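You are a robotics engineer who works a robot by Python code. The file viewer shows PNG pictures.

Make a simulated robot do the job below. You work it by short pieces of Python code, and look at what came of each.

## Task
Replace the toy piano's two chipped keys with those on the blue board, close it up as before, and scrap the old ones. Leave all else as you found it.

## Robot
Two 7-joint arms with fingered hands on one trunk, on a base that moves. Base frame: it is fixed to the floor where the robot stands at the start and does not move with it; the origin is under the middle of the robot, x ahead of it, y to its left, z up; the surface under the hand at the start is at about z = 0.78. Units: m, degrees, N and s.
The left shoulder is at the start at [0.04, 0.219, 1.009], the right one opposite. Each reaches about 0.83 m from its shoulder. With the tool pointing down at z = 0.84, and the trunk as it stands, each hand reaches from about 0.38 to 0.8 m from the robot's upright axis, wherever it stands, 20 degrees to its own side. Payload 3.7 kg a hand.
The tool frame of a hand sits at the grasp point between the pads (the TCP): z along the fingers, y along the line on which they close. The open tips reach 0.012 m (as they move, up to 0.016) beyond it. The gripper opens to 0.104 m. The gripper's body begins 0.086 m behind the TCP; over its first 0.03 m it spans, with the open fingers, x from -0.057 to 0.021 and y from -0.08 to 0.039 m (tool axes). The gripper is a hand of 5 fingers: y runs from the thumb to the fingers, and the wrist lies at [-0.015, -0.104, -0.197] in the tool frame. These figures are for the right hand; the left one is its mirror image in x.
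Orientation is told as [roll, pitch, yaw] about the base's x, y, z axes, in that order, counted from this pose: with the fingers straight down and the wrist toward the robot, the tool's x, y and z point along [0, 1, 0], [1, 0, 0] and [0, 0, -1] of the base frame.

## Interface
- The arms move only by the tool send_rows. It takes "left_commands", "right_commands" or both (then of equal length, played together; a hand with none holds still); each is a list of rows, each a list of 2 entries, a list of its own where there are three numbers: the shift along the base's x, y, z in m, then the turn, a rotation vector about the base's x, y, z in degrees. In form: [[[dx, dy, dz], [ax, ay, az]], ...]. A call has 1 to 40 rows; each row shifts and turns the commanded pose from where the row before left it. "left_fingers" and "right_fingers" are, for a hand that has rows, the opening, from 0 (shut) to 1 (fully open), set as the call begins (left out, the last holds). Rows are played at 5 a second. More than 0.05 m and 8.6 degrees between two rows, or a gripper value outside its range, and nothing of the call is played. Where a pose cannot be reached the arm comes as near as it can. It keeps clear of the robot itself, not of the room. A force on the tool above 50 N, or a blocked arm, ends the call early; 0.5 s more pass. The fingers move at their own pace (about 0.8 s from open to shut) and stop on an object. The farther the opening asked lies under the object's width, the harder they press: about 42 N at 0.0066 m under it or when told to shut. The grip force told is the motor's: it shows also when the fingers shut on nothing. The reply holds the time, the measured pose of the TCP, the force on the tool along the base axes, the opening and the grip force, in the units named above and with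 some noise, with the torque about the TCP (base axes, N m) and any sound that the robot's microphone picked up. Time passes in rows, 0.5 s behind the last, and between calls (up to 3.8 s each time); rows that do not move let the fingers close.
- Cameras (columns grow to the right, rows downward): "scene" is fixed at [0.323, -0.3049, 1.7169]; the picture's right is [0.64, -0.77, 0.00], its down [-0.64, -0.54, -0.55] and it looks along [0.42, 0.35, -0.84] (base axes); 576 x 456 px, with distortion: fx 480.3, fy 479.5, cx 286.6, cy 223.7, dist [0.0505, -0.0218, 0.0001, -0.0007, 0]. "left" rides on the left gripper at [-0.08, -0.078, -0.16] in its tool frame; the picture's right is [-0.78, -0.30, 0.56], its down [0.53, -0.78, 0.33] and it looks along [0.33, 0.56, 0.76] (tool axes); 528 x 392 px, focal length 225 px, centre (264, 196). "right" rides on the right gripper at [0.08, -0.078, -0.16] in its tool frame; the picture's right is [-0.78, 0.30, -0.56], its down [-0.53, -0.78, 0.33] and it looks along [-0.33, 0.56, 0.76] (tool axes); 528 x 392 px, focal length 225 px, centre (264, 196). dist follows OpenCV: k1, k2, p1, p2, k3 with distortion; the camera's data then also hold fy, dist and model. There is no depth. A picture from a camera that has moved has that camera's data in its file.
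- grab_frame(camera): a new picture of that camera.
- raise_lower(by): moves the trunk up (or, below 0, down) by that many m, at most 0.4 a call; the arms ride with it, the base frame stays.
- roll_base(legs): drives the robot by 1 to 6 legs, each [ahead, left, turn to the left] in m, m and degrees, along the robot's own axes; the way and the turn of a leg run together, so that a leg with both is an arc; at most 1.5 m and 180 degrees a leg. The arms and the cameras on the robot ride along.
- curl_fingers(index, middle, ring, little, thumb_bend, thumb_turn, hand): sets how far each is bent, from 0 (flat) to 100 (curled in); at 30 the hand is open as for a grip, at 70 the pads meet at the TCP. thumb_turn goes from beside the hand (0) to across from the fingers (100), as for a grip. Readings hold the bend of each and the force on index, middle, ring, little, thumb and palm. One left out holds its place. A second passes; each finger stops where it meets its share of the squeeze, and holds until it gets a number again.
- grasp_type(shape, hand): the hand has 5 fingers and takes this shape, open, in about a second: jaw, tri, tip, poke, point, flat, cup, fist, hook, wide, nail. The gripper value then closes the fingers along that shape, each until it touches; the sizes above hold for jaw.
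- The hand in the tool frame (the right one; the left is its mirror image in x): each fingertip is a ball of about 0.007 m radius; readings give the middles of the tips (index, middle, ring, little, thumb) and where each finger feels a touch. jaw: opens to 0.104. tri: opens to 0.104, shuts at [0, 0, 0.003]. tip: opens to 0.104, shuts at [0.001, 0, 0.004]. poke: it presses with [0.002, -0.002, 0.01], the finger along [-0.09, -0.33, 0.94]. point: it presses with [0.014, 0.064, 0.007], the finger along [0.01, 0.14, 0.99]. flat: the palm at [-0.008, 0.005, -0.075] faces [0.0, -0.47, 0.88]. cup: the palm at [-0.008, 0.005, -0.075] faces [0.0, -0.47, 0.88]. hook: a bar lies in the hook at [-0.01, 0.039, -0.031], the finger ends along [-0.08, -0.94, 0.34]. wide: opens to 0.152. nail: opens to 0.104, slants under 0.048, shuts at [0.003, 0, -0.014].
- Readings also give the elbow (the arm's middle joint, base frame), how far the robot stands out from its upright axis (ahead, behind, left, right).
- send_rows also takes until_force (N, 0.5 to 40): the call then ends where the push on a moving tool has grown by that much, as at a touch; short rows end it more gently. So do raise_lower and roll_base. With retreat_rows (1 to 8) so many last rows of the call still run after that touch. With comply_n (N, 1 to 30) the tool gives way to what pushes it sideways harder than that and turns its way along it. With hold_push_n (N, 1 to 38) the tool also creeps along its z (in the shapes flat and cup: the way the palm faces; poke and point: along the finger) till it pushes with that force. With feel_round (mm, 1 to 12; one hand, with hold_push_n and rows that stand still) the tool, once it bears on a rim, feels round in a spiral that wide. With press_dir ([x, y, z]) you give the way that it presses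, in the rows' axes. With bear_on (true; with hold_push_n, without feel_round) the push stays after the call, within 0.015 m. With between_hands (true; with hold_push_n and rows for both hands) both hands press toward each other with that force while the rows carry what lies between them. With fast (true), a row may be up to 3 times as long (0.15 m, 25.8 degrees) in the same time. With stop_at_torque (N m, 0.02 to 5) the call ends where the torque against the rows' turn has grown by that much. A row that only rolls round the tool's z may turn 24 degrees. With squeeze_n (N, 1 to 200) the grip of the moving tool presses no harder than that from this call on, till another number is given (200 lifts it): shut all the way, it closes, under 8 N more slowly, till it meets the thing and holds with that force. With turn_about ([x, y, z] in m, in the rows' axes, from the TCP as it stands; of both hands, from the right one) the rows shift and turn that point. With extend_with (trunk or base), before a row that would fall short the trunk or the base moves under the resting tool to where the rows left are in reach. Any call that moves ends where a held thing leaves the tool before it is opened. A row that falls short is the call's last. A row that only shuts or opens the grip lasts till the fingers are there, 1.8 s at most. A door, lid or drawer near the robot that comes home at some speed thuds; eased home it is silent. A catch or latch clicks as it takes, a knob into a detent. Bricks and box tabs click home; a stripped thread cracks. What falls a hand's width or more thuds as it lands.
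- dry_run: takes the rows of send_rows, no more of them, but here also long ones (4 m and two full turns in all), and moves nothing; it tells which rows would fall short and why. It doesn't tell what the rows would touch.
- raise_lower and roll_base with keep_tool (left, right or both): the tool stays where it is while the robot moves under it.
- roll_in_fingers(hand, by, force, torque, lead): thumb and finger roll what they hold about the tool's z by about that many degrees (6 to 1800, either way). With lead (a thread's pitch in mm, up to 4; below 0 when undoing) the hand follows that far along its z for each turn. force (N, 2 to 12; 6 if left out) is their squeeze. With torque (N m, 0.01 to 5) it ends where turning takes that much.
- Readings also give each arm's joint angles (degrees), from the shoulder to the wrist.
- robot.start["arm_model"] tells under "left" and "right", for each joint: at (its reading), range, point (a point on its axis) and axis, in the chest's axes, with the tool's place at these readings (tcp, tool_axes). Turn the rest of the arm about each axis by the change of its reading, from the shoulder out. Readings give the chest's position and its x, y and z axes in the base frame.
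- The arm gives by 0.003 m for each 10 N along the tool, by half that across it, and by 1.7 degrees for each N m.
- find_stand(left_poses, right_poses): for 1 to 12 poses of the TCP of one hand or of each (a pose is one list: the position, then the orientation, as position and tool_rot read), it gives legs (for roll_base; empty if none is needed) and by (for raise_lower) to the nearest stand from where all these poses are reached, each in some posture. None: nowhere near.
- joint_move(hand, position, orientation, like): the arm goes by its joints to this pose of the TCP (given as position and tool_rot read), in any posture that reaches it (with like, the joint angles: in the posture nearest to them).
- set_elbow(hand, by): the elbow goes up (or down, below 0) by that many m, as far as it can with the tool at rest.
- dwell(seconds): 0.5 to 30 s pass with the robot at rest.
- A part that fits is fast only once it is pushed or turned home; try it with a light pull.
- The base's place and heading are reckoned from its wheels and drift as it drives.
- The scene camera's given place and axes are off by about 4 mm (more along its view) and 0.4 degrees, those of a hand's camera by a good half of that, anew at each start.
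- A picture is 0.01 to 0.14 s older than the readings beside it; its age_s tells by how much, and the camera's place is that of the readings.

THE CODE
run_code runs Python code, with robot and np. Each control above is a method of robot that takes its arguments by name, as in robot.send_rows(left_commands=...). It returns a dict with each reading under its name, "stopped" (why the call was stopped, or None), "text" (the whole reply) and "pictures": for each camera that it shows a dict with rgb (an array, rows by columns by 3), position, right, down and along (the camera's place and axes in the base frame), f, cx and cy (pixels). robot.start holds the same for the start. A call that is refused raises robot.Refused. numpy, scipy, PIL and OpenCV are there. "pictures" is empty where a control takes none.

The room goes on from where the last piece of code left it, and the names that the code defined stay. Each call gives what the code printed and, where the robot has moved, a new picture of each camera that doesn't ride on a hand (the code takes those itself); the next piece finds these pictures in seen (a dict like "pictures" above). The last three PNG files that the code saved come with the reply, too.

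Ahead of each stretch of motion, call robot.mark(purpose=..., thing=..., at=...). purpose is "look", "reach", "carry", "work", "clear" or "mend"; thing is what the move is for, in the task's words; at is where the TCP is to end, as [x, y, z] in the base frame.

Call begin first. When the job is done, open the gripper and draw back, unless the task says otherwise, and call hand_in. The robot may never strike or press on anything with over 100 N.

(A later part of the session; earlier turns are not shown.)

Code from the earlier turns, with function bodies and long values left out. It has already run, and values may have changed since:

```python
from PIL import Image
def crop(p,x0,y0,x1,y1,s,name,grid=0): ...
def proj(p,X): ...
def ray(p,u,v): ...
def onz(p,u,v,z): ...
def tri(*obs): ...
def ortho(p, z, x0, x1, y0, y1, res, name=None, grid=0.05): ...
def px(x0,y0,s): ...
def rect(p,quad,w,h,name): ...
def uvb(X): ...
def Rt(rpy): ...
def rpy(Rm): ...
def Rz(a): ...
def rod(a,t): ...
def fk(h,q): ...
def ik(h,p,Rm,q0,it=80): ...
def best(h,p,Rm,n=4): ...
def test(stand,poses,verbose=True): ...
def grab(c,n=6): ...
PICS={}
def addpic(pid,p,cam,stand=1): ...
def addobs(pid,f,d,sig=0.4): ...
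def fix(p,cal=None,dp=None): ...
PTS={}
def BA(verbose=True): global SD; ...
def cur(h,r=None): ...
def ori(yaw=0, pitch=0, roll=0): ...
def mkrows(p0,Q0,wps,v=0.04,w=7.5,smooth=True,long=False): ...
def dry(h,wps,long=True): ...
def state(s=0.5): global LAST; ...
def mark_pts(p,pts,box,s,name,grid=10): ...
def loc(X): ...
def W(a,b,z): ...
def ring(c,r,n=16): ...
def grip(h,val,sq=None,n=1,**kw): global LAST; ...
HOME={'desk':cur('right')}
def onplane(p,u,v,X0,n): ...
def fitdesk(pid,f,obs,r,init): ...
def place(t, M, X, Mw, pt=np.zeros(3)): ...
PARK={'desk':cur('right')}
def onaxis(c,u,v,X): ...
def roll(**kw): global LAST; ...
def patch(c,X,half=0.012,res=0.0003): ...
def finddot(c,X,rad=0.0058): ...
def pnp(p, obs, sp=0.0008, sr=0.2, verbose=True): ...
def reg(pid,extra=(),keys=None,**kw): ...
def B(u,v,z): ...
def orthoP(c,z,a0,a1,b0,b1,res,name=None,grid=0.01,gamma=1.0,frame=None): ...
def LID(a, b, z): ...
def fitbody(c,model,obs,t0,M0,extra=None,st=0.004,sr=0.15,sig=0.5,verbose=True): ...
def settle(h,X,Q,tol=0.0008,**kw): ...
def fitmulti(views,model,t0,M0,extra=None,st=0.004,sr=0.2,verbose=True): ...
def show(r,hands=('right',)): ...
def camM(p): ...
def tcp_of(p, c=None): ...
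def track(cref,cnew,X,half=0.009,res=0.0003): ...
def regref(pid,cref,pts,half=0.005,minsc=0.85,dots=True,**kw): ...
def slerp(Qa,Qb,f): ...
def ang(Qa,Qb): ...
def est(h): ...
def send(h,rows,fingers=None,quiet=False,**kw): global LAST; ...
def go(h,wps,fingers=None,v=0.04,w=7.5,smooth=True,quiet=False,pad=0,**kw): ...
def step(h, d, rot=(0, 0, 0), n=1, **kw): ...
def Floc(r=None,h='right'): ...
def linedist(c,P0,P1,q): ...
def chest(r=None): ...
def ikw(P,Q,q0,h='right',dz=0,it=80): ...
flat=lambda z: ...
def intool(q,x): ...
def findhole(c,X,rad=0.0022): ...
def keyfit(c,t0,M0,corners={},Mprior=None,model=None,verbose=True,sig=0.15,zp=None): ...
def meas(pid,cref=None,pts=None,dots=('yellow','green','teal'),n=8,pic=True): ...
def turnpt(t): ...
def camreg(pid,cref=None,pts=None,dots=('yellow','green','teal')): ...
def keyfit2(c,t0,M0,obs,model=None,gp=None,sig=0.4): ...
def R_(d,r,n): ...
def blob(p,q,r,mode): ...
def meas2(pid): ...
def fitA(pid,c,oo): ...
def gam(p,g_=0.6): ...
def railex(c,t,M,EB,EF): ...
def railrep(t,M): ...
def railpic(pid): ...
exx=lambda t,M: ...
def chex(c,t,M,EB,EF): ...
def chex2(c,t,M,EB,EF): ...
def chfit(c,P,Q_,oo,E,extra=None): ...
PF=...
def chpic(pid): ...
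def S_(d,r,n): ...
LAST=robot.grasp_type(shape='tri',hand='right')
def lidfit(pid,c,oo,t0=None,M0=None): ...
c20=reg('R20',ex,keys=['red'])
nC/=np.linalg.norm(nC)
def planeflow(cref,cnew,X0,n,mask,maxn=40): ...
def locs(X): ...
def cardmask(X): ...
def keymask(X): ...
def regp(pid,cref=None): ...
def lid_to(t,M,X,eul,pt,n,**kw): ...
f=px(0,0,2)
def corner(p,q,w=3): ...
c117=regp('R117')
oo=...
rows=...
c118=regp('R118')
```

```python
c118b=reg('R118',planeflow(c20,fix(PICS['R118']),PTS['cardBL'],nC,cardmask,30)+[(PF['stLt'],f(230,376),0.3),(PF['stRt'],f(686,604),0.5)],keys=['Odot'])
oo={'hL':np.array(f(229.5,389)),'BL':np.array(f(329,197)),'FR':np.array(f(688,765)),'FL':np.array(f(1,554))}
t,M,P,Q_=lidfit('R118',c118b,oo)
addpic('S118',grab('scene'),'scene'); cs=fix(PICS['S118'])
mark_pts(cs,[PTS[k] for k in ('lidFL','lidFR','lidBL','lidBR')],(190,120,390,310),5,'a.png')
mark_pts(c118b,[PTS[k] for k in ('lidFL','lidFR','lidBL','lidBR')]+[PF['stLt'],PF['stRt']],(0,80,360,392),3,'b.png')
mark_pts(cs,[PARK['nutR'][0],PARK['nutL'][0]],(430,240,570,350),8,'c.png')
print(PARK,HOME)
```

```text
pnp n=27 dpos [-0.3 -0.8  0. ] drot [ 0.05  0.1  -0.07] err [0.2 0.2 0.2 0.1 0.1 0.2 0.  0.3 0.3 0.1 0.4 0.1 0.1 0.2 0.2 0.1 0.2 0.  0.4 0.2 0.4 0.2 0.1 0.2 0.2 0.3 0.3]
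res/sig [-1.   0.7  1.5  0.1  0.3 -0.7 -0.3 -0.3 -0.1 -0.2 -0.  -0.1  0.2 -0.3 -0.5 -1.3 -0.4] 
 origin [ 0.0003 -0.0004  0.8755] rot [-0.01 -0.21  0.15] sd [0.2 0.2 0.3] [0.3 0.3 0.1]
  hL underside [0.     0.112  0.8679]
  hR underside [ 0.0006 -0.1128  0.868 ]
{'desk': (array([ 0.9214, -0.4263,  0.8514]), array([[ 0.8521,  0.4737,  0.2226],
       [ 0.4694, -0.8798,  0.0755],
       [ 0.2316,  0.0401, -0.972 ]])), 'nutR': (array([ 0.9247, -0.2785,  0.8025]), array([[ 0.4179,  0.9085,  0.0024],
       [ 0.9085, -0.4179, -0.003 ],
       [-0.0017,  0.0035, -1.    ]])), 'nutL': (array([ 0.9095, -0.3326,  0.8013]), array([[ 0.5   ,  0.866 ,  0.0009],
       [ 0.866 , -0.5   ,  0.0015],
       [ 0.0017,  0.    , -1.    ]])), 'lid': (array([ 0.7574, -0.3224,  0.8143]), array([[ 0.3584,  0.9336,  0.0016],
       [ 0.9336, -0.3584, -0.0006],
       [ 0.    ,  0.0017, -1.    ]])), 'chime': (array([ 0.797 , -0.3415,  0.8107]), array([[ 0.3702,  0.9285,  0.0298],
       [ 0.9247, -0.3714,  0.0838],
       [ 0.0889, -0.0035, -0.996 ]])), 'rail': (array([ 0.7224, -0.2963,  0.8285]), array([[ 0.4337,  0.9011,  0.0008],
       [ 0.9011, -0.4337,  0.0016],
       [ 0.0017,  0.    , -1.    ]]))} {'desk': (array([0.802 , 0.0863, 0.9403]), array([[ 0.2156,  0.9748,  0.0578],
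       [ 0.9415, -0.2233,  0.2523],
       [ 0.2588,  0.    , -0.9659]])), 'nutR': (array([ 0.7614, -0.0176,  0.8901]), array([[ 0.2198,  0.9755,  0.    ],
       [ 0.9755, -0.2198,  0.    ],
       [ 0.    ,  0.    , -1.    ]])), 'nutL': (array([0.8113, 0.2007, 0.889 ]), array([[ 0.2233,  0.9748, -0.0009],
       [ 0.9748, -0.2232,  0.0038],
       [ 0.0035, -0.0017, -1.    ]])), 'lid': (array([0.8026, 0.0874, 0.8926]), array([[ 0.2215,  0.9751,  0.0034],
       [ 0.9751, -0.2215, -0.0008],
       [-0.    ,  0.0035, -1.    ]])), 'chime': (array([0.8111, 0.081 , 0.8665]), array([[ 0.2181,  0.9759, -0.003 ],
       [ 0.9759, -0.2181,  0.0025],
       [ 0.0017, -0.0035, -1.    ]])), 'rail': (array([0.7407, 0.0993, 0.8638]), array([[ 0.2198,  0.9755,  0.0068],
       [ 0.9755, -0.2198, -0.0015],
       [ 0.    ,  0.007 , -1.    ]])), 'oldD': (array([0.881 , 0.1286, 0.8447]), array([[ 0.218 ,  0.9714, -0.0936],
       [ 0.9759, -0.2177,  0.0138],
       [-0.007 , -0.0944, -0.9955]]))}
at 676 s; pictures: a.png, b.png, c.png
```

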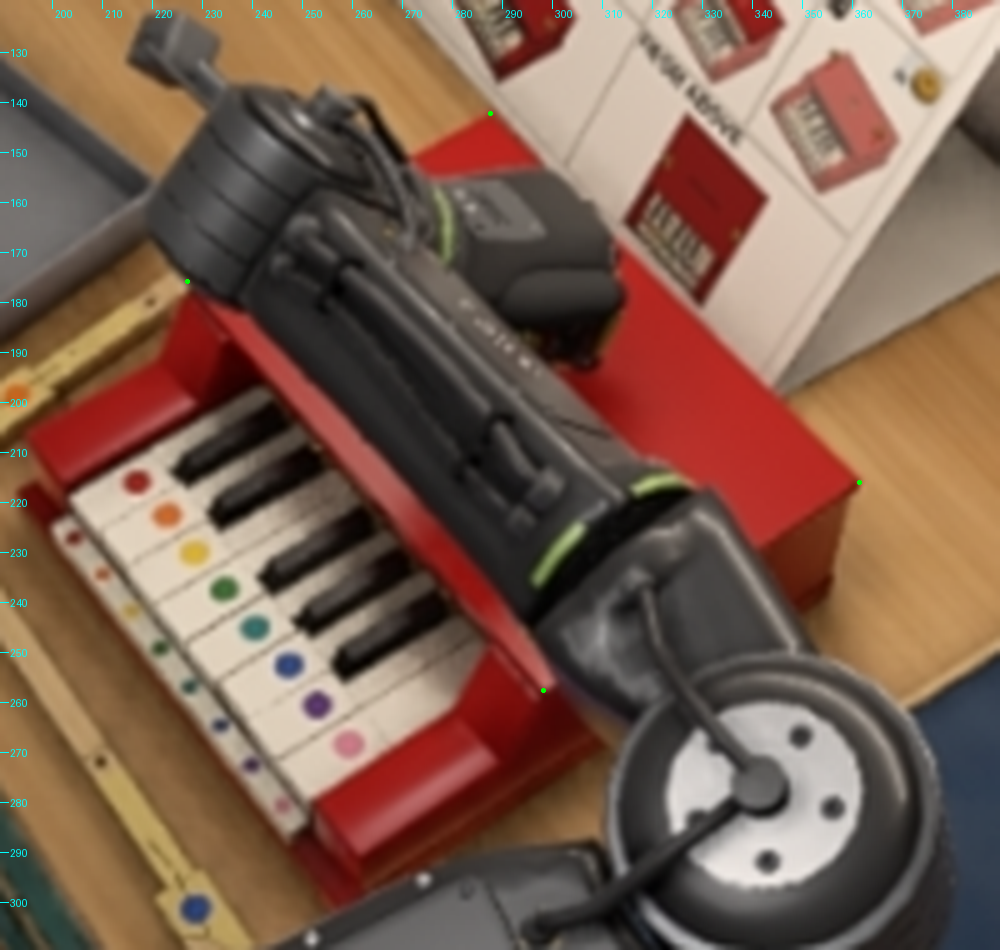

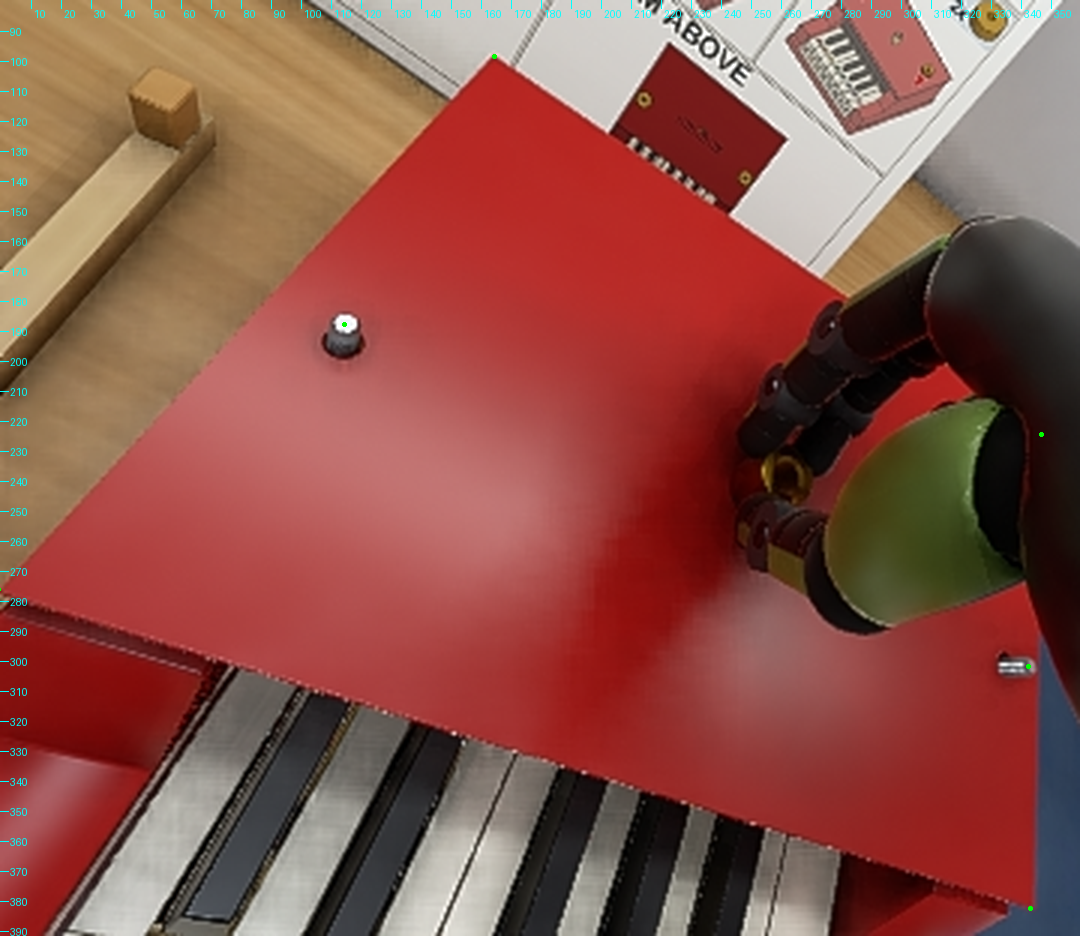

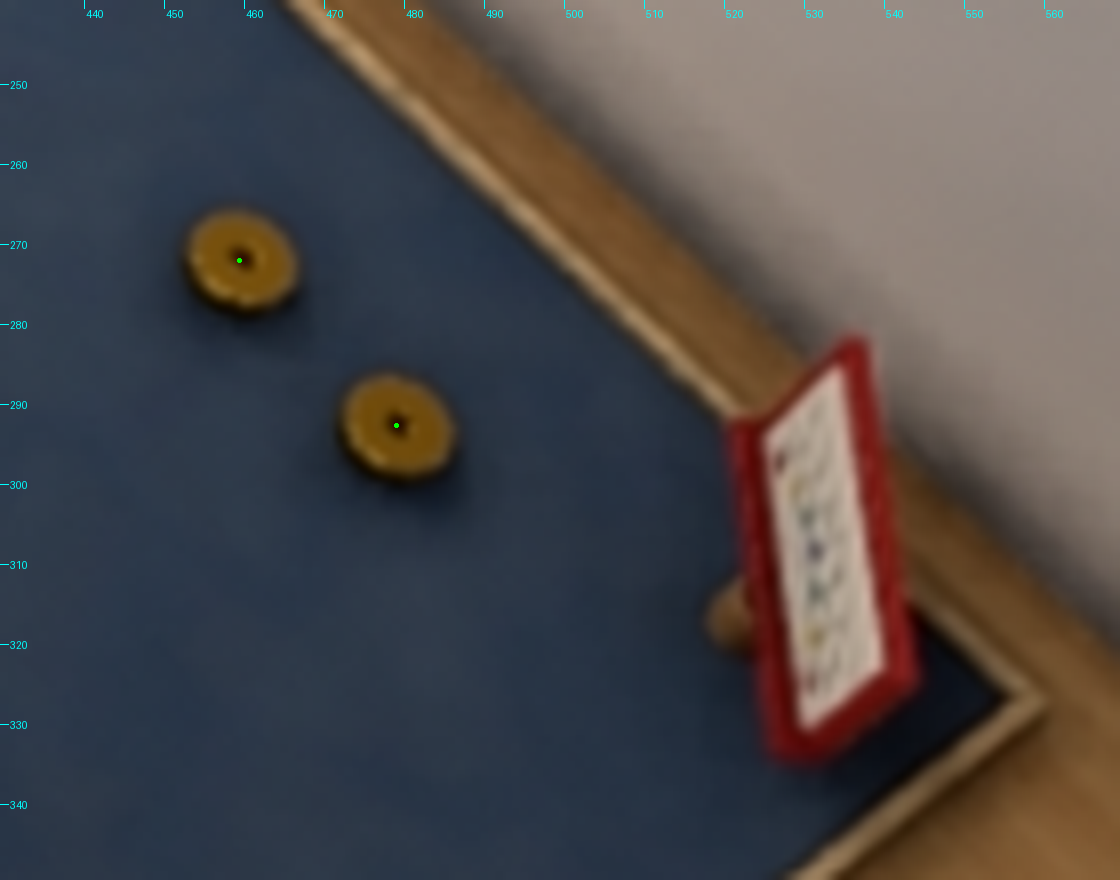

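```python
for k in ['R8','R9','R10','R11','R12','R13','R14','R15','R16','R17','R17b','R17c','R18','R18b','R19']:
    P,Q=tcp_of(PICS[k]); print(k,loc(P).round(4),np.round(rpy(Q),1))
ks=['R10','R11','R12','R13','R14','R15','R16','R17','R17b','R18','R18b','R19']
im=Image.new('RGB',(4*400,3*400))
for i,k in enumerate(ks):
    im.paste(Image.fromarray(gam(PICS[k],0.7)['rgb']).crop((210,185,310,285)).resize((400,400),Image.LANCZOS),((i%4)*400,(i//4)*400))
im.save('a.png')
```

```text
R8 [-0.0018 -0.1132  0.9299] [  0.1   0.1 -12.7]
R9 [-0.0026 -0.1126  0.8927] [ -0.    0.1 -12.7]
R10 [-0.0026 -0.1143  0.8934] [ -0.1   0.6 -12.7]
R11 [-0.0021 -0.1134  0.8952] [ -0.4   0.3 -12.6]
R12 [-0.0006 -0.1149  0.902 ] [-1.   0.5 18.1]
R13 [ 0.2122 -0.3306  0.8173] [ -0.2  -0.2 -24.8]
R14 [ 0.2134 -0.3294  0.8045] [ -0.1  -0.1 -24.7]
R15 [-0.0025  0.1118  0.92  ] [  0.1   0.  -12.8]
R16 [-0.0031  0.1125  0.8892] [  0.2   0.1 -12.8]
R17 [0.0009 0.1117 0.8961] [-1.5  0.3 37.7]
R17b [-0.0086  0.1131  0.8946] [-0.7 -0.8 38.7]
R17c [-0.0086  0.1131  0.8946] [-0.7 -0.8 38.7]
R18 [0.0036 0.1108 0.8933] [-0.2 -0.2 38.3]
R18b [-0.0011  0.1122  0.9067] [-0.2  0.3 38.2]
R19 [ 0.2112 -0.385   0.8022] [  0.1   0.  -30. ]
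at 676 s; pictures: a.png
```

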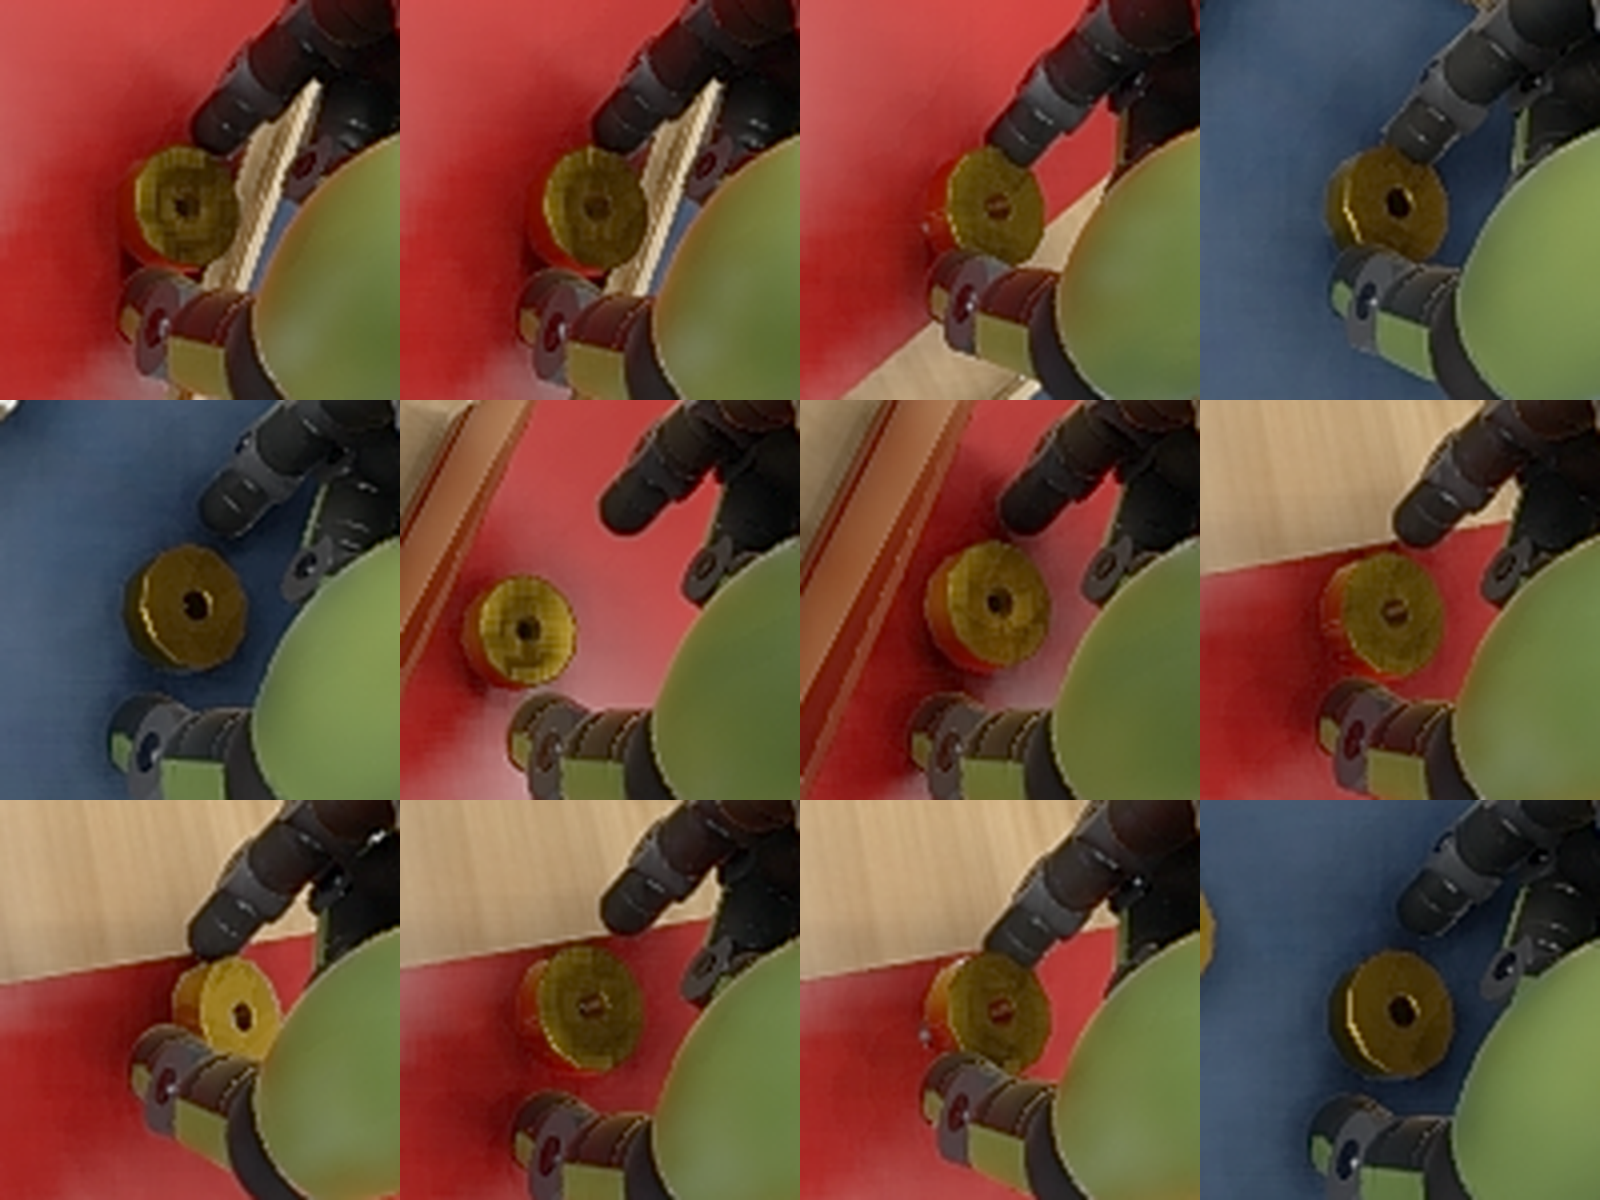

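```python
print([(j['range']) for j in robot.start['arm_model']['right']['joints']] if 'joints' in robot.start['arm_model']['right'] else robot.start['arm_model']['right'])
q0=np.array(LAST['right_joint angles'])
for nm,X in (('L',W(0,0.1124,0.892)),('R',W(0,-0.1124,0.892))):
    for sg in (1,-1):
        q=q0.copy()
        for y in range(0,sg*121,sg*20):
            q,e,m,el=ikw(X,ori(y),q); print(nm,y,np.round(q),np.round(e,3),np.round(m,1),uvb(el))
```

```text
{'at': [119.52, 39.78, -84.19, 104.56, -95.28, 92.4, -115.56], 'range': [[-66.0, 170.0], [-23.0, 147.0], [-147.0, 147.0], [2.0, 144.0], [-164.0, 164.0], [-115.0, 115.0], [-172.0, 172.0]], 'point': [[0.0382, -0.151, 0.0006], [0.0382, -0.2195, 0.0006], [0.1018, -0.2804, 0.0367], [0.2602, -0.4072, 0.129], [0.3056, -0.3313, 0.166], [0.3692, -0.152, 0.2246], [0.4023, -0.152, 0.1808]], 'axis': [[0.0, -1.0, -0.0004], [0.4942, 0.0003, -0.8693], [0.6681, -0.64, 0.3796], [-0.548, -0.0781, 0.8328], [0.3192, 0.9008, 0.2945], [-0.7195, 0.4326, -0.5433], [0.6029, 0.0007, -0.7978]], 'slides': [False, False, False, False, False, False, False], 'tcp': [0.4739, -0.1368, 0.0275], 'tool_axes': [[0.0005, 1.0, 0.0012], [1.0, -0.0005, 0.0013], [0.0013, 0.0012, -1.0]]}
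L 0 [ 107.   32. -100.   91.   68.  -91.   93.] 0.0 24.3 [0.635 0.092 1.09 ]
L 20 [102.  38. -92.  95.  64. -83.  73.] 0.0 31.9 [0.644 0.059 1.062]
L 40 [ 96.  43. -84.  95.  68. -75.  49.] 0.0 39.9 [0.647 0.035 1.037]
L 60 [ 91.  45. -76.  91.  77. -70.  23.] 0.0 45.3 [0.648 0.025 1.017]
L 80 [ 87.  44. -70.  84.  89. -71.  -6.] 0.0 44.3 [0.648 0.032 1.003]
L 100 [ 85.  39. -66.  73. 100. -78. -33.] 0.0 37.0 [0.648 0.055 0.996]
L 120 [ 87.  33. -66.  59. 108. -88. -57.] 0.0 26.5 [0.646 0.09  1.004]
L 0 [ 107.   32. -100.   91.   68.  -91.   93.] 0.0 24.3 [0.635 0.092 1.09 ]
L -20 [ 111.   24. -108.   82.   76.  -97.  109.] 0.0 18.0 [0.62  0.129 1.112]
L -40 [ 113.   16. -114.   71.   85. -103.  123.] 0.0 12.3 [0.603 0.167 1.121]
L -60 [ 111.    9. -117.   57.   94. -109.  133.] 0.0 5.5 [0.588 0.202 1.114]
L -80 [ 108.    1. -125.   38.  106. -114.  140.] 0.007 1.0 [0.567 0.24  1.1  ]
L -100 [  98.  -12. -116.    3.   96. -114.  138.] 0.068 1.0 [0.523 0.298 1.046]
L -120 [ 100.   -8. -111.    3.  103. -114.  161.] 0.084 1.0 [0.538 0.283 1.055]
R 0 [104.  73. -90. 121.  64. -94.  79.] 0.0 21.0 [ 0.597 -0.125  1.036]
R 20 [ 94.  79. -78. 120.  68. -82.  56.] 0.0 23.7 [ 0.58  -0.15   1.019]
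R 40 [ 87.  83. -71. 116.  79. -72.  30.] 0.0 27.7 [ 0.568 -0.164  1.013]
R 60 [ 81.  83. -65. 110.  93. -69.   2.] 0.0 34.5 [ 0.567 -0.165  1.009]
R 80 [ 77.  80. -60. 101. 106. -73. -24.] 0.0 41.8 [ 0.578 -0.153  1.003]
R 100 [ 77.  74. -58.  91. 114. -83. -46.] 0.0 31.6 [ 0.595 -0.129  0.996]
R 120 [ 83.  68. -66.  82. 120. -94. -66.] 0.0 20.8 [ 0.613 -0.1    1.002]
R 0 [104.  73. -90. 121.  64. -94.  79.] 0.0 21.0 [ 0.597 -0.125  1.036]
R -20 [ 112.   66. -101.  118.   66. -103.  100.] 0.0 11.5 [ 0.611 -0.094  1.062]
R -40 [ 120.   58. -113.  111.   74. -108.  121.] 0.0 6.5 [ 0.618 -0.06   1.095]
R -60 [ 124.   51. -121.  103.   86. -111.  138.] 0.0 4.1 [ 0.619 -0.027  1.121]
R -80 [ 125.   44. -127.   94.   98. -112.  152.] 0.0 2.7 [0.619 0.002 1.137]
R -100 [ 125.   40. -132.   84.  109. -113.  165.] 0.0 1.6 [0.618 0.024 1.144]
R -120 [ 129.   33. -146.   75.  128. -109.  171.] 0.015 1.0 [0.606 0.054 1.168]
at 676 s; pictures: none, as the robot has not moved
```

```python
nL=onz(cs,*blob(PICS['S118'],(479,292.6),3,'dark'),0.8025); nR=onz(cs,*blob(PICS['S118'],(459.5,271.8),3,'dark'),0.8025); print(nL,nR,loc(nL),loc(nR))
for nm,X in (('nL',nL),('nR',nR)):
    q=q0.copy()
    for y in (-17,0,15,30,45):
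        q,e,m,el=ikw(X,ori(y),q); print(nm,y,np.round(q),np.round(e,3),np.round(m,1),uvb(el))
f4=lambda i,X,Y:px(210,185,4)(X-(i%4)*400,Y-(i//4)*400)
for k,i,q in (('R14',4,(195,604)),('R19',11,(1403,1011))):
    c=fix(PICS[k]); qq=blob(PICS[k],f4(i,*q),5,'dark'); print(k,qq,[loc(onz(c,*qq,z)).round(4) for z in (0.801,0.803)], tri((c,*qq),(cs,*proj(cs,nR if k=='R14' else nL))))
```

```text
[ 0.9089 -0.3328  0.8025] [ 0.9259 -0.2789  0.8025] [ 0.2122 -0.3865  0.8025] [ 0.2168 -0.3302  0.8025]
nL -17 [ 81.  80. -80.  63.  65. -60.  41.] 0.0 54.8 [ 0.577 -0.154  1.001]
nL 0 [ 71.  81. -68.  59.  77. -55.  15.] 0.0 56.8 [ 0.572 -0.159  0.995]
nL 15 [ 65.  79. -58.  51.  88. -57. -11.] 0.0 49.5 [ 0.576 -0.153  0.987]
nL 30 [ 64.  73. -45.  39.  92. -65. -37.] 0.0 36.8 [ 0.592 -0.13   0.976]
nL 45 [ 83.  61. -40.   8.  80. -77. -69.] 0.002 5.5 [ 0.628 -0.067  1.004]
nR -17 [ 81.  76. -80.  65.  61. -64.  48.] 0.0 51.2 [ 0.592 -0.134  0.998]
nR 0 [ 73.  77. -69.  63.  70. -58.  24.] 0.0 57.2 [ 0.585 -0.143  0.99 ]
nR 15 [ 67.  77. -60.  58.  82. -57.  -0.] 0.0 55.5 [ 0.586 -0.141  0.984]
nR 30 [ 64.  73. -50.  48.  89. -62. -26.] 0.0 45.7 [ 0.595 -0.126  0.973]
nR 45 [ 70.  65. -42.  31.  88. -73. -52.] 0.0 28.9 [ 0.616 -0.089  0.973]
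R14 [258.4444 236.0824] [array([ 0.2165, -0.3295,  0.801 ]), array([ 0.2158, -0.3283,  0.803 ])] (array([ 0.9262, -0.2785,  0.8009]), [array([ 0.3, -0.4]), array([-0.3,  0.1])])
R19 [259.9555 237.5873] [array([ 0.2126, -0.3856,  0.801 ]), array([ 0.212 , -0.3843,  0.803 ])] (array([ 0.9099, -0.3326,  0.8004]), [array([ 0.2, -0.3]), array([-0.2,  0.1])])
at 676 s; pictures: none, as the robot has not moved
```

```python
p,Q=cur('right')
robot.mark(purpose='clear',thing='lid',at=[float(x) for x in p+[0,0,0.04]])
grip('right',0.32)
go('right',[(p+[0,0,0.04],ori(0))],v=0.02)
nL=np.array([0.9096,-0.3326,0.8013]); nR=np.array([0.9261,-0.2786,0.8013])
robot.mark(purpose='reach',thing='left lid nut',at=[float(x) for x in nL])
LAST=robot.grasp_type(shape='tip',hand='right')
go('right',[(W(0.08,-0.19,0.93),ori(5)),(nL+[-0.004,0.012,0.075],ori(10)),(nL+[0,0,0.028],ori(10),0.025)],fingers=0.40,v=0.045,pad=1)
addpic('R119',grab('right'),'right'); addpic('S119',grab('scene'),'scene')
c=fix(PICS['R119']); mark_pts(gam(c,0.7),[nL,nR],(120,150,360,330),4,'a.png')
cs=fix(PICS['S119']); mark_pts(cs,[PTS[k] for k in ('lidFL','lidFR','lidBL','lidBR')],(190,120,390,310),5,'b.png')
```

```text
stopped: None t 677.7
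  right pos [0.8036, 0.0892, 0.8935] loc [0.016  0.0016 0.8935] rot [0.6, -3.1, -15.3] F [0.0, 0.34, -0.16] gap 0.0349 grip 0.0 ff [0.0, 0.1, 0.0, 0.1, 0.0, 0.1]
   q [115.1, 51.0, -107.8, 108.6, 65.2, -88.8, 94.2] elbow(bench) [ 0.628 -0.016  1.092] chest z 1.0092
   tips [[0.0088, 0.0241, 0.0039], [-0.0094, 0.0239, 0.0041], [-0.0249, -0.0073, -0.0563], [-0.0365, -0.0074, -0.0637], [-0.0011, -0.0253, 0.0032]]
stopped: None t 678.9
  right pos [0.8046, 0.0891, 0.9329] loc [0.017  0.0018 0.9329] rot [0.1, -0.1, -12.9] F [-0.2, -0.3, 0.0] gap 0.0349 grip 0.2 ff [0.0, 0.0, 0.0, 0.0, 0.0, 0.0]
   q [118.0, 50.4, -104.2, 103.7, 71.7, -90.9, 85.8] elbow(bench) [ 0.626 -0.018  1.107] chest z 1.0092
stopped: None t 683.8
  right pos [0.909, -0.3351, 0.8279] loc [ 0.2128 -0.3888  0.8279] rot [0.0, 0.1, -2.9] F [-0.1, 0.6, 0.1] gap 0.0439 grip 0.0 ff [0.1, 0.1, 0.1, 0.0, 0.1, 0.0]
   q [100.4, 81.2, -100.4, 54.0, 92.9, -53.8, -2.3] elbow(bench) [ 0.573 -0.158  1.022] chest z 1.0139
at 684 s; pictures: scene, a.png, b.png
```

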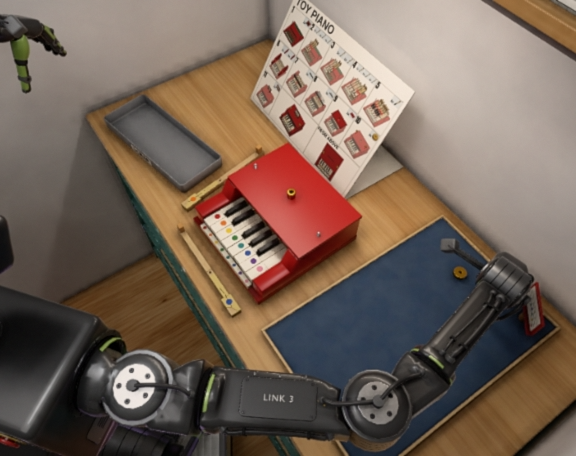

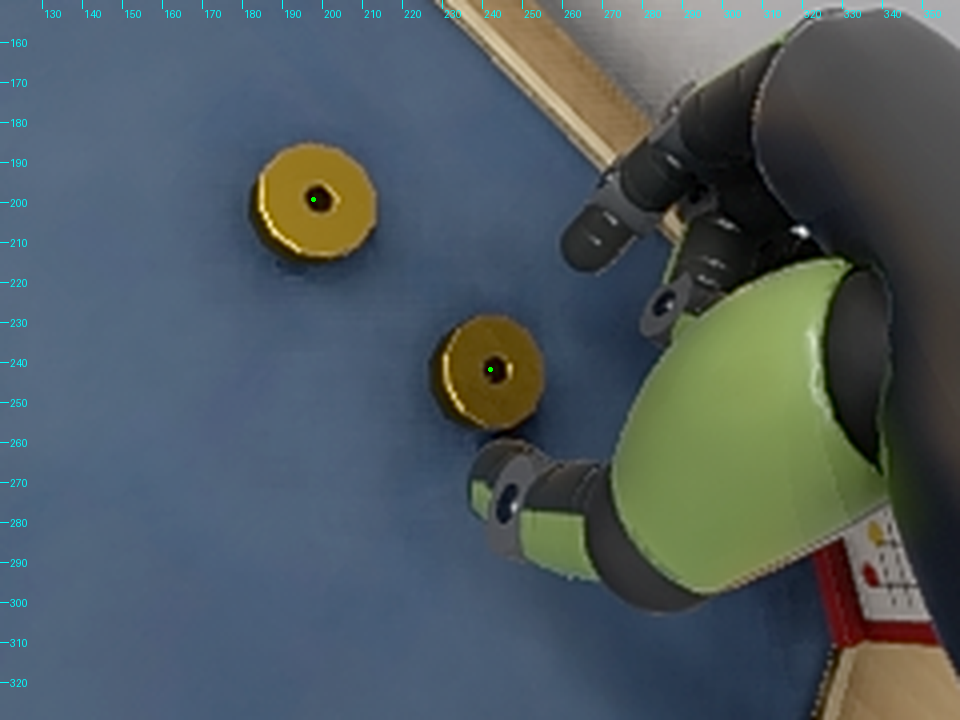

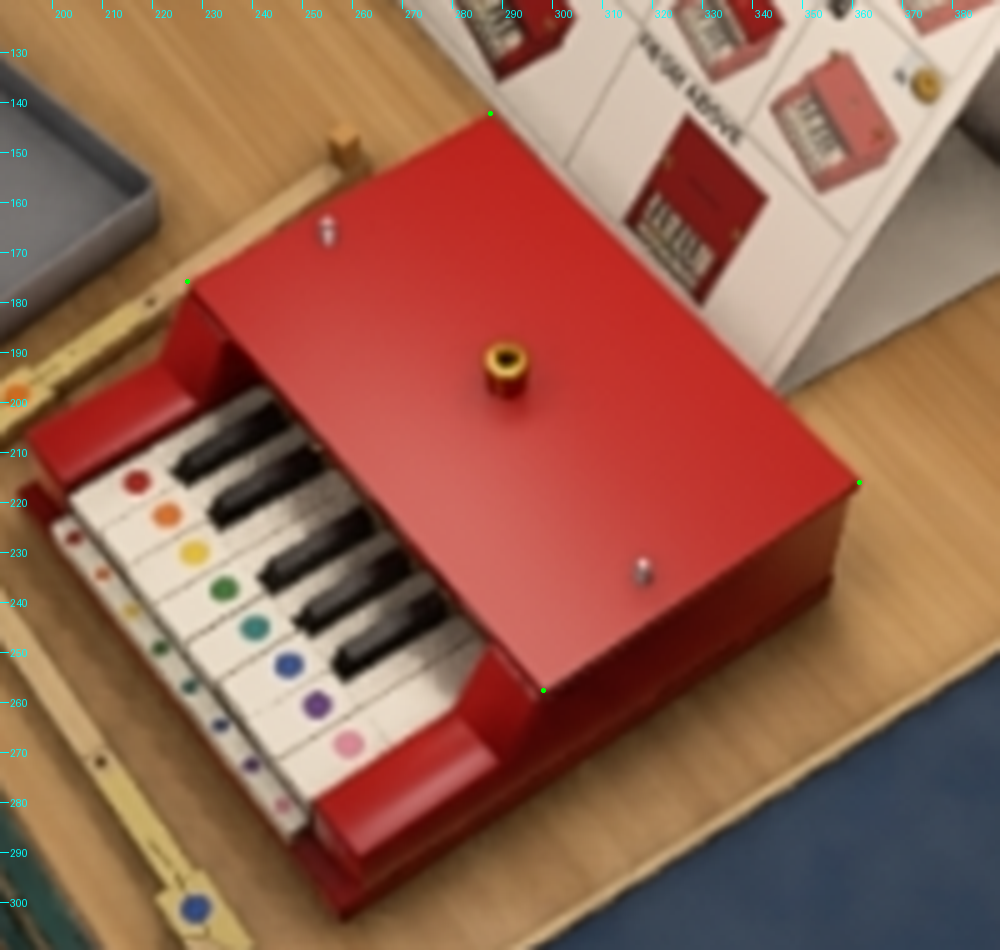

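```python
def intool(pid,q,zt=0.0):
    c=fix(PICS[pid]); P,Q=tcp_of(PICS[pid]); d=ray(c,*q); o=Q.T@(c['position']-P); d=Q.T@d
    return o+d*(zt-o[2])/d[2]
for k,i,q in (('R13',3,(1398,203)),('R12',2,(997,208)),('R18b',10,(1002,1013))):
    print(k,[intool(k,f4(i,*q),z).round(4) for z in (0,0.002)])
from scipy import ndimage as ni
def nutc(pid,q0,r=16):
    p=PICS[pid]; x0,y0=int(q0[0])-r,int(q0[1])-r; im=p['rgb'][y0:y0+2*r+1,x0:x0+2*r+1].astype(float); return im
c=fix(PICS['R119']); 
im=orthoP(gam(c,0.7),0.8013,0.19,0.24,-0.41,-0.31,0.0001,'a.png')
print(loc(nL),loc(nR),loc(tcp_of(PICS['R119'])[0]))
```

```text
R13 [array([0.002 , 0.0024, 0.    ]), array([0.001 , 0.0034, 0.002 ])]
R12 [array([0.0018, 0.0012, 0.    ]), array([0.0008, 0.0022, 0.002 ])]
R18b [array([0.0003, 0.0009, 0.    ]), array([-0.0007,  0.0018,  0.002 ])]
[ 0.2128 -0.3862  0.8013] [ 0.2169 -0.3299  0.8013] [ 0.2118 -0.3887  0.8295]
at 684 s; pictures: a.png
```

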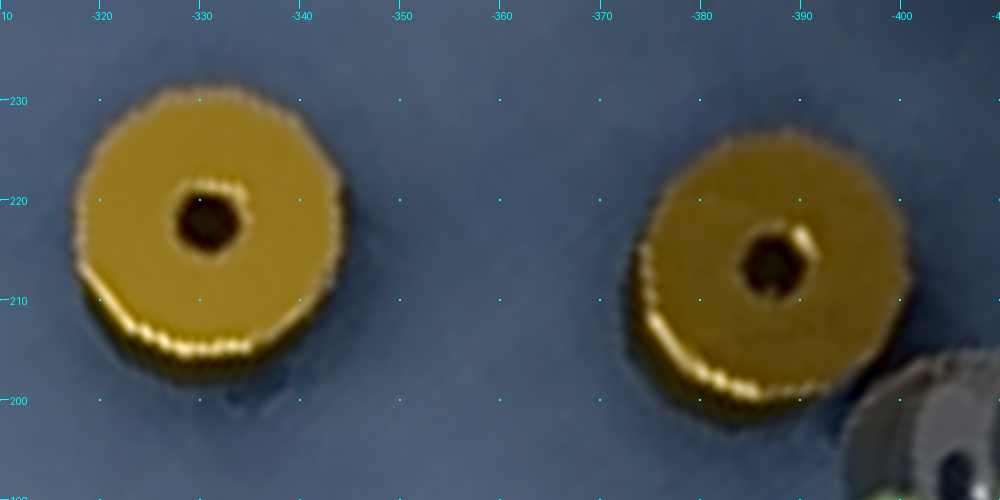

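```python
send('right',S_([0.0007,0.0002,-0.0268],[0,0,0],4)+[[[0,0,0],[0,0,0]]])
grip('right',0,sq=7)
addpic('R120',grab('right'),'right'); crop(gam(PICS['R120'],0.7),210,185,310,285,8,'a.png',10)
```

```text
stopped: None t 684.9
  right pos [0.9105, -0.3328, 0.8017] loc [ 0.2137 -0.3862  0.8017] rot [0.0, 0.1, -2.9] F [-0.6, 0.8, 0.3] gap 0.0439 grip 0.0 ff [0.0, 0.0, 0.0, 0.0, 0.0, 0.0]
   q [96.0, 80.8, -101.2, 53.8, 95.4, -49.4, -2.4] elbow(bench) [ 0.574 -0.156  1.019] chest z 1.0139
stopped: None t 686.6
  right pos [0.9106, -0.3326, 0.8017] loc [ 0.2138 -0.386   0.8017] rot [0.0, 0.1, -2.9] F [0.0, 0.08, 0.26] gap 0.0212 grip 7.0 ff [5.8, 0.0, 0.0, 0.1, 5.9, 0.0]
   q [96.0, 80.8, -101.2, 53.8, 95.4, -49.4, -2.4] elbow(bench) [ 0.574 -0.156  1.019] chest z 1.0139
   touch [[-0.0012, 0.0128, 0.0044], None, None, None, [-0.0001, -0.0136, 0.0033]]
   tips [[0.0002, 0.0173, 0.0036], [-0.0086, -0.0036, -0.0514], [-0.0253, -0.0073, -0.0591], [-0.0361, -0.0079, -0.0643], [-0.0003, -0.0185, 0.0034]]
at 687 s; pictures: scene, a.png
```

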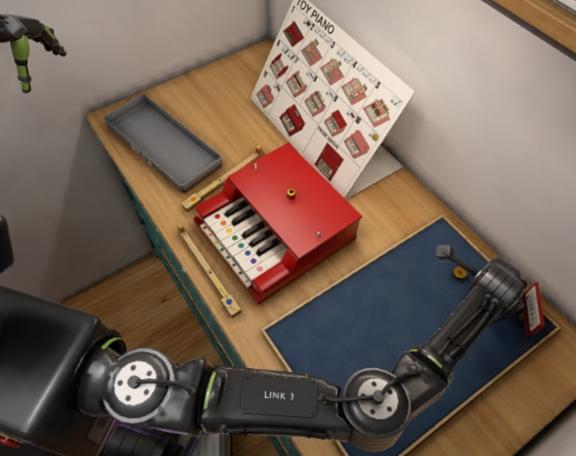

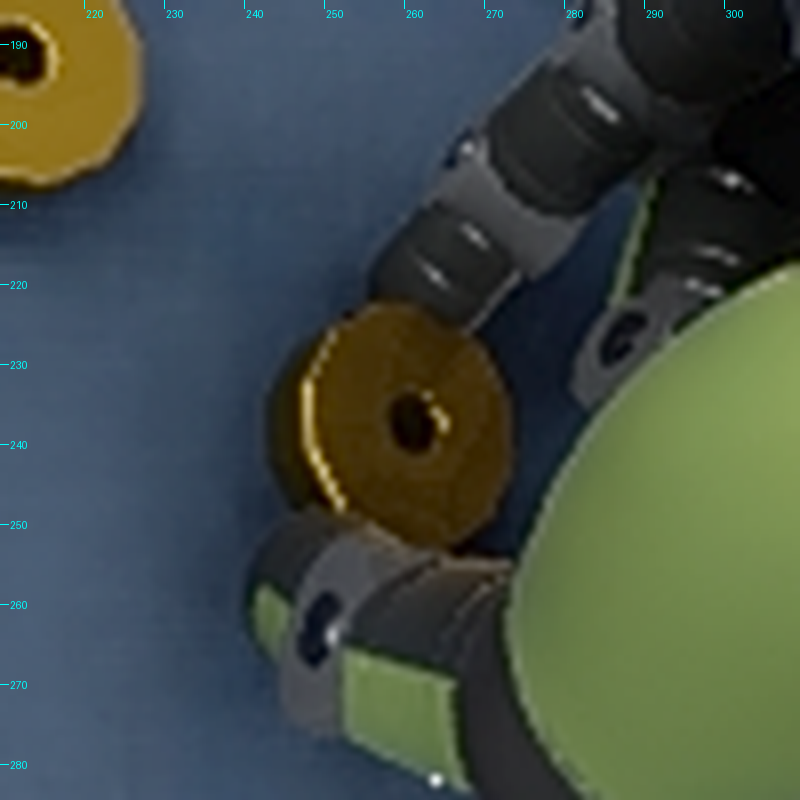

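```python
p,Q=cur('right')
XL=W(0,0.1124,0.8895)
robot.mark(purpose='carry',thing='left lid nut',at=[float(x) for x in W(0,0.1124,0.895)])
go('right',[(p+[0,0,0.03],Q,0.02),(W(0.13,-0.25,0.925),ori(20)),(W(0.02,0.04,0.94),ori(45)),(W(-0.0005,0.1115,0.922),ori(50),0.025)],v=0.042,pad=2)
addpic('R121',grab('right'),'right'); c=fix(PICS['R121'])
mark_pts(gam(c,0.7),[PF['stLt'],W(0,0.1124,0.875)],(210,185,310,285),8,'a.png'); crop(PICS['R121'],0,0,528,392,2,'b.png')
```

```text
stopped: None t 691.4
  right pos [0.8126, 0.201, 0.9206] loc [0.     0.1126 0.9206] rot [0.1, -0.3, 37.0] F [-0.03, 0.19, -0.3] gap 0.0206 grip 7.0 ff [5.3, 0.1, 0.0, 0.0, 5.6, 0.1]
   q [106.5, 45.0, -93.1, 93.1, 80.5, -67.1, 37.1] elbow(bench) [0.639 0.021 1.074] chest z 1.0078
   touch [[-0.0009, 0.013, 0.0047], None, None, None, [-0.0013, -0.014, 0.003]]
at 691 s; pictures: scene, a.png, b.png
```

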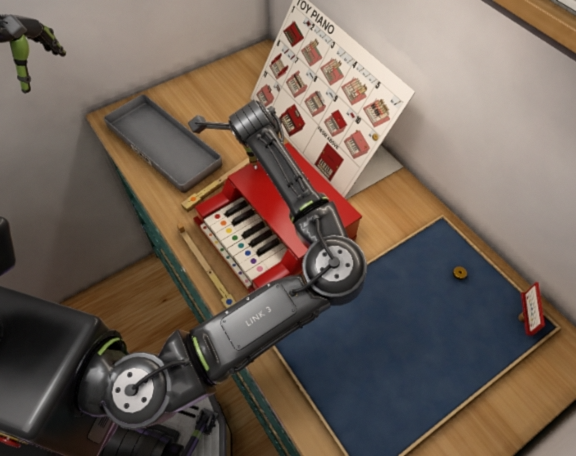

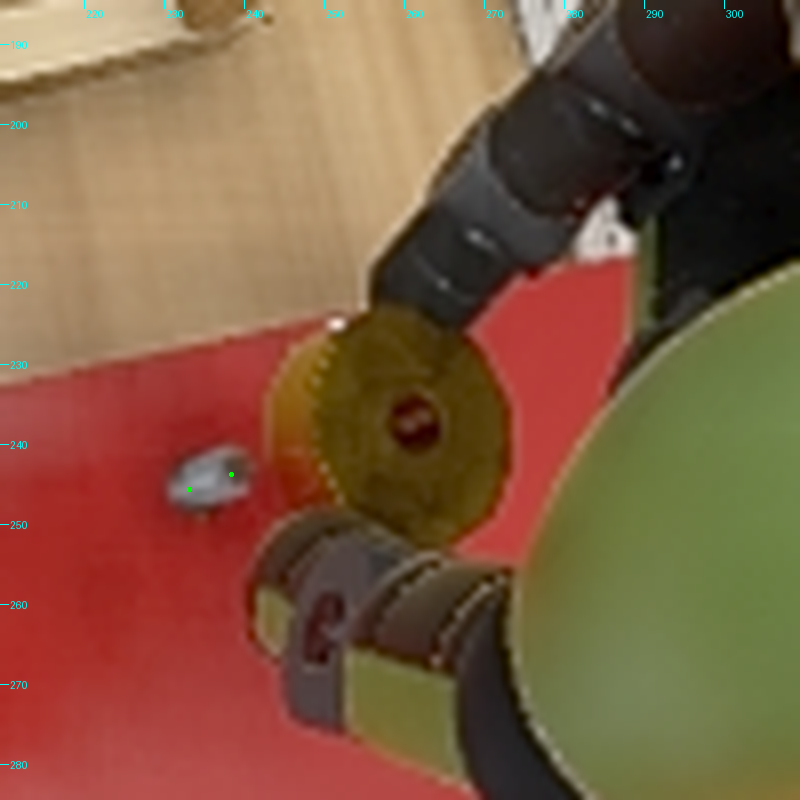

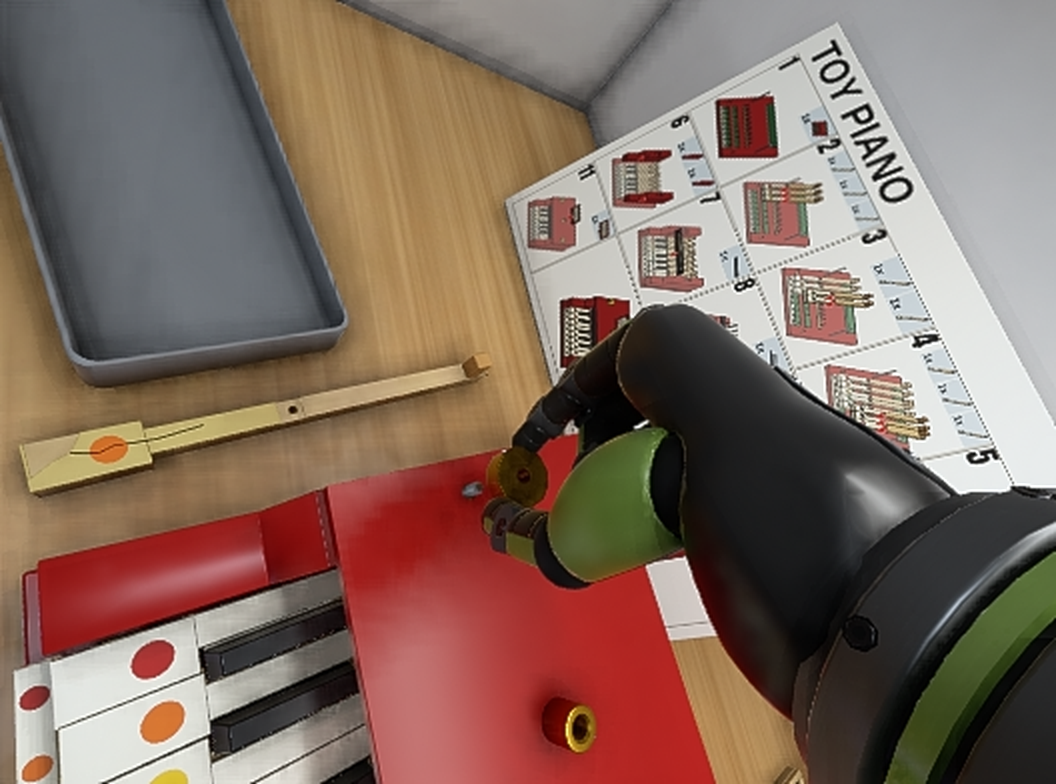

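```python
f=px(0,0,2); f8=px(210,185,8)
c121=reg('R121',[(PTS['lidFL'],f(327,486),0.5),(PTS['post'],f(580,728),0.5),(PF['stLt'],f8(234,468),0.3)],keys=['red','orange','sred'])
P,Q=tcp_of(PICS['R121'],c121); print('cam tcp',loc(P),rpy(Q))
c=fix(PICS['R120']); P0,Q0=tcp_of(PICS['R120']); print(loc(P0))
def rim(pid,c,q0,z):
    return onz(c,*q0,z)
for z in (0.001,0.002,0.003):
    n=intool('R121',f8(413,421),z); print(z,n.round(4),loc(P+Q@n).round(4), intool('R120',f8(413,422),z).round(4))
print('stud',loc(onz(c121,*f8(234,468),0.886)).round(4),loc(onz(c121,*f8(193,487),0.875)).round(4))
orthoP(gam(c121,0.7),P[2]-0.002,-0.02,0.02,0.09,0.135,0.00005,'a.png',grid=0.005);
```

```text
pnp n=5 dpos [-0.  -0.1  0.2] drot [-0.17 -0.12 -0.01] err [1.  0.9 0.4 0.5 0.1]
cam tcp [0.     0.1097 0.9221] [ 0.0572 -0.0803 36.9868]
[ 0.2126 -0.3861  0.802 ]
0.001 [-0.001   0.0024  0.001 ] [0.0023 0.1109 0.9211] [-0.001   0.0023  0.001 ]
0.002 [-0.0015  0.0029  0.002 ] [0.0031 0.111  0.9201] [-0.0016  0.0028  0.002 ]
0.003 [-0.002   0.0034  0.003 ] [0.0038 0.111  0.9191] [-0.0021  0.0033  0.003 ]
stud [-0.      0.1125  0.886 ] [-0.0001  0.112   0.875 ]
at 691 s; pictures: a.png
```

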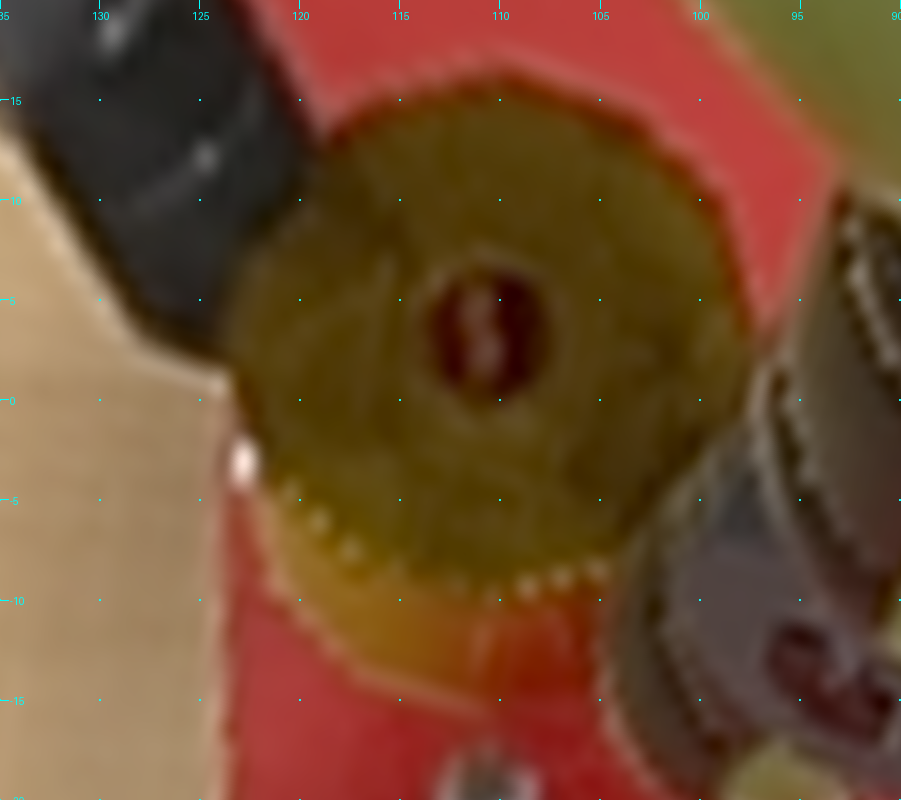

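```python
send('right',S_([-0.0012,0.0016,-0.018],[0,0,0],5))
send('right',R_([0,0,-0.010],[0,0,0],10),until_force=2.5)
addpic('R122',grab('right'),'right'); c=fix(PICS['R122'])
crop(gam(PICS['R122'],0.7),210,185,310,285,8,'a.png',10)
```

```text
stopped: None t 692.8
  right pos [0.8115, 0.2012, 0.9043] loc [-0.0011  0.1126  0.9043] rot [0.0, -0.3, 37.0] F [0.0, 0.7, 0.1] gap 0.0206 grip 6.6 ff [5.4, 0.1, 0.1, 0.0, 5.6, 0.1]
   q [104.7, 45.4, -93.6, 94.4, 78.5, -65.6, 38.5] elbow(bench) [0.642 0.019 1.069] chest z 1.0078
   touch [[-0.0009, 0.0132, 0.0035], None, None, None, [-0.0013, -0.0145, 0.003]]
stopped: None t 695.0
  right pos [0.811, 0.2016, 0.8938] loc [-0.0017  0.1129  0.8938] rot [0.0, -0.3, 37.1] F [-1.1, 1.9, 1.1] gap 0.0205 grip 6.8 ff [5.7, 0.0, 0.1, 0.0, 6.1, 0.1]
   q [103.6, 45.5, -93.9, 94.8, 77.4, -64.6, 39.0] elbow(bench) [0.642 0.019 1.064] chest z 1.0078
   touch [[-0.001, 0.0116, 0.0042], None, None, None, [-0.0011, -0.014, 0.0032]]
at 695 s; pictures: scene, a.png
```

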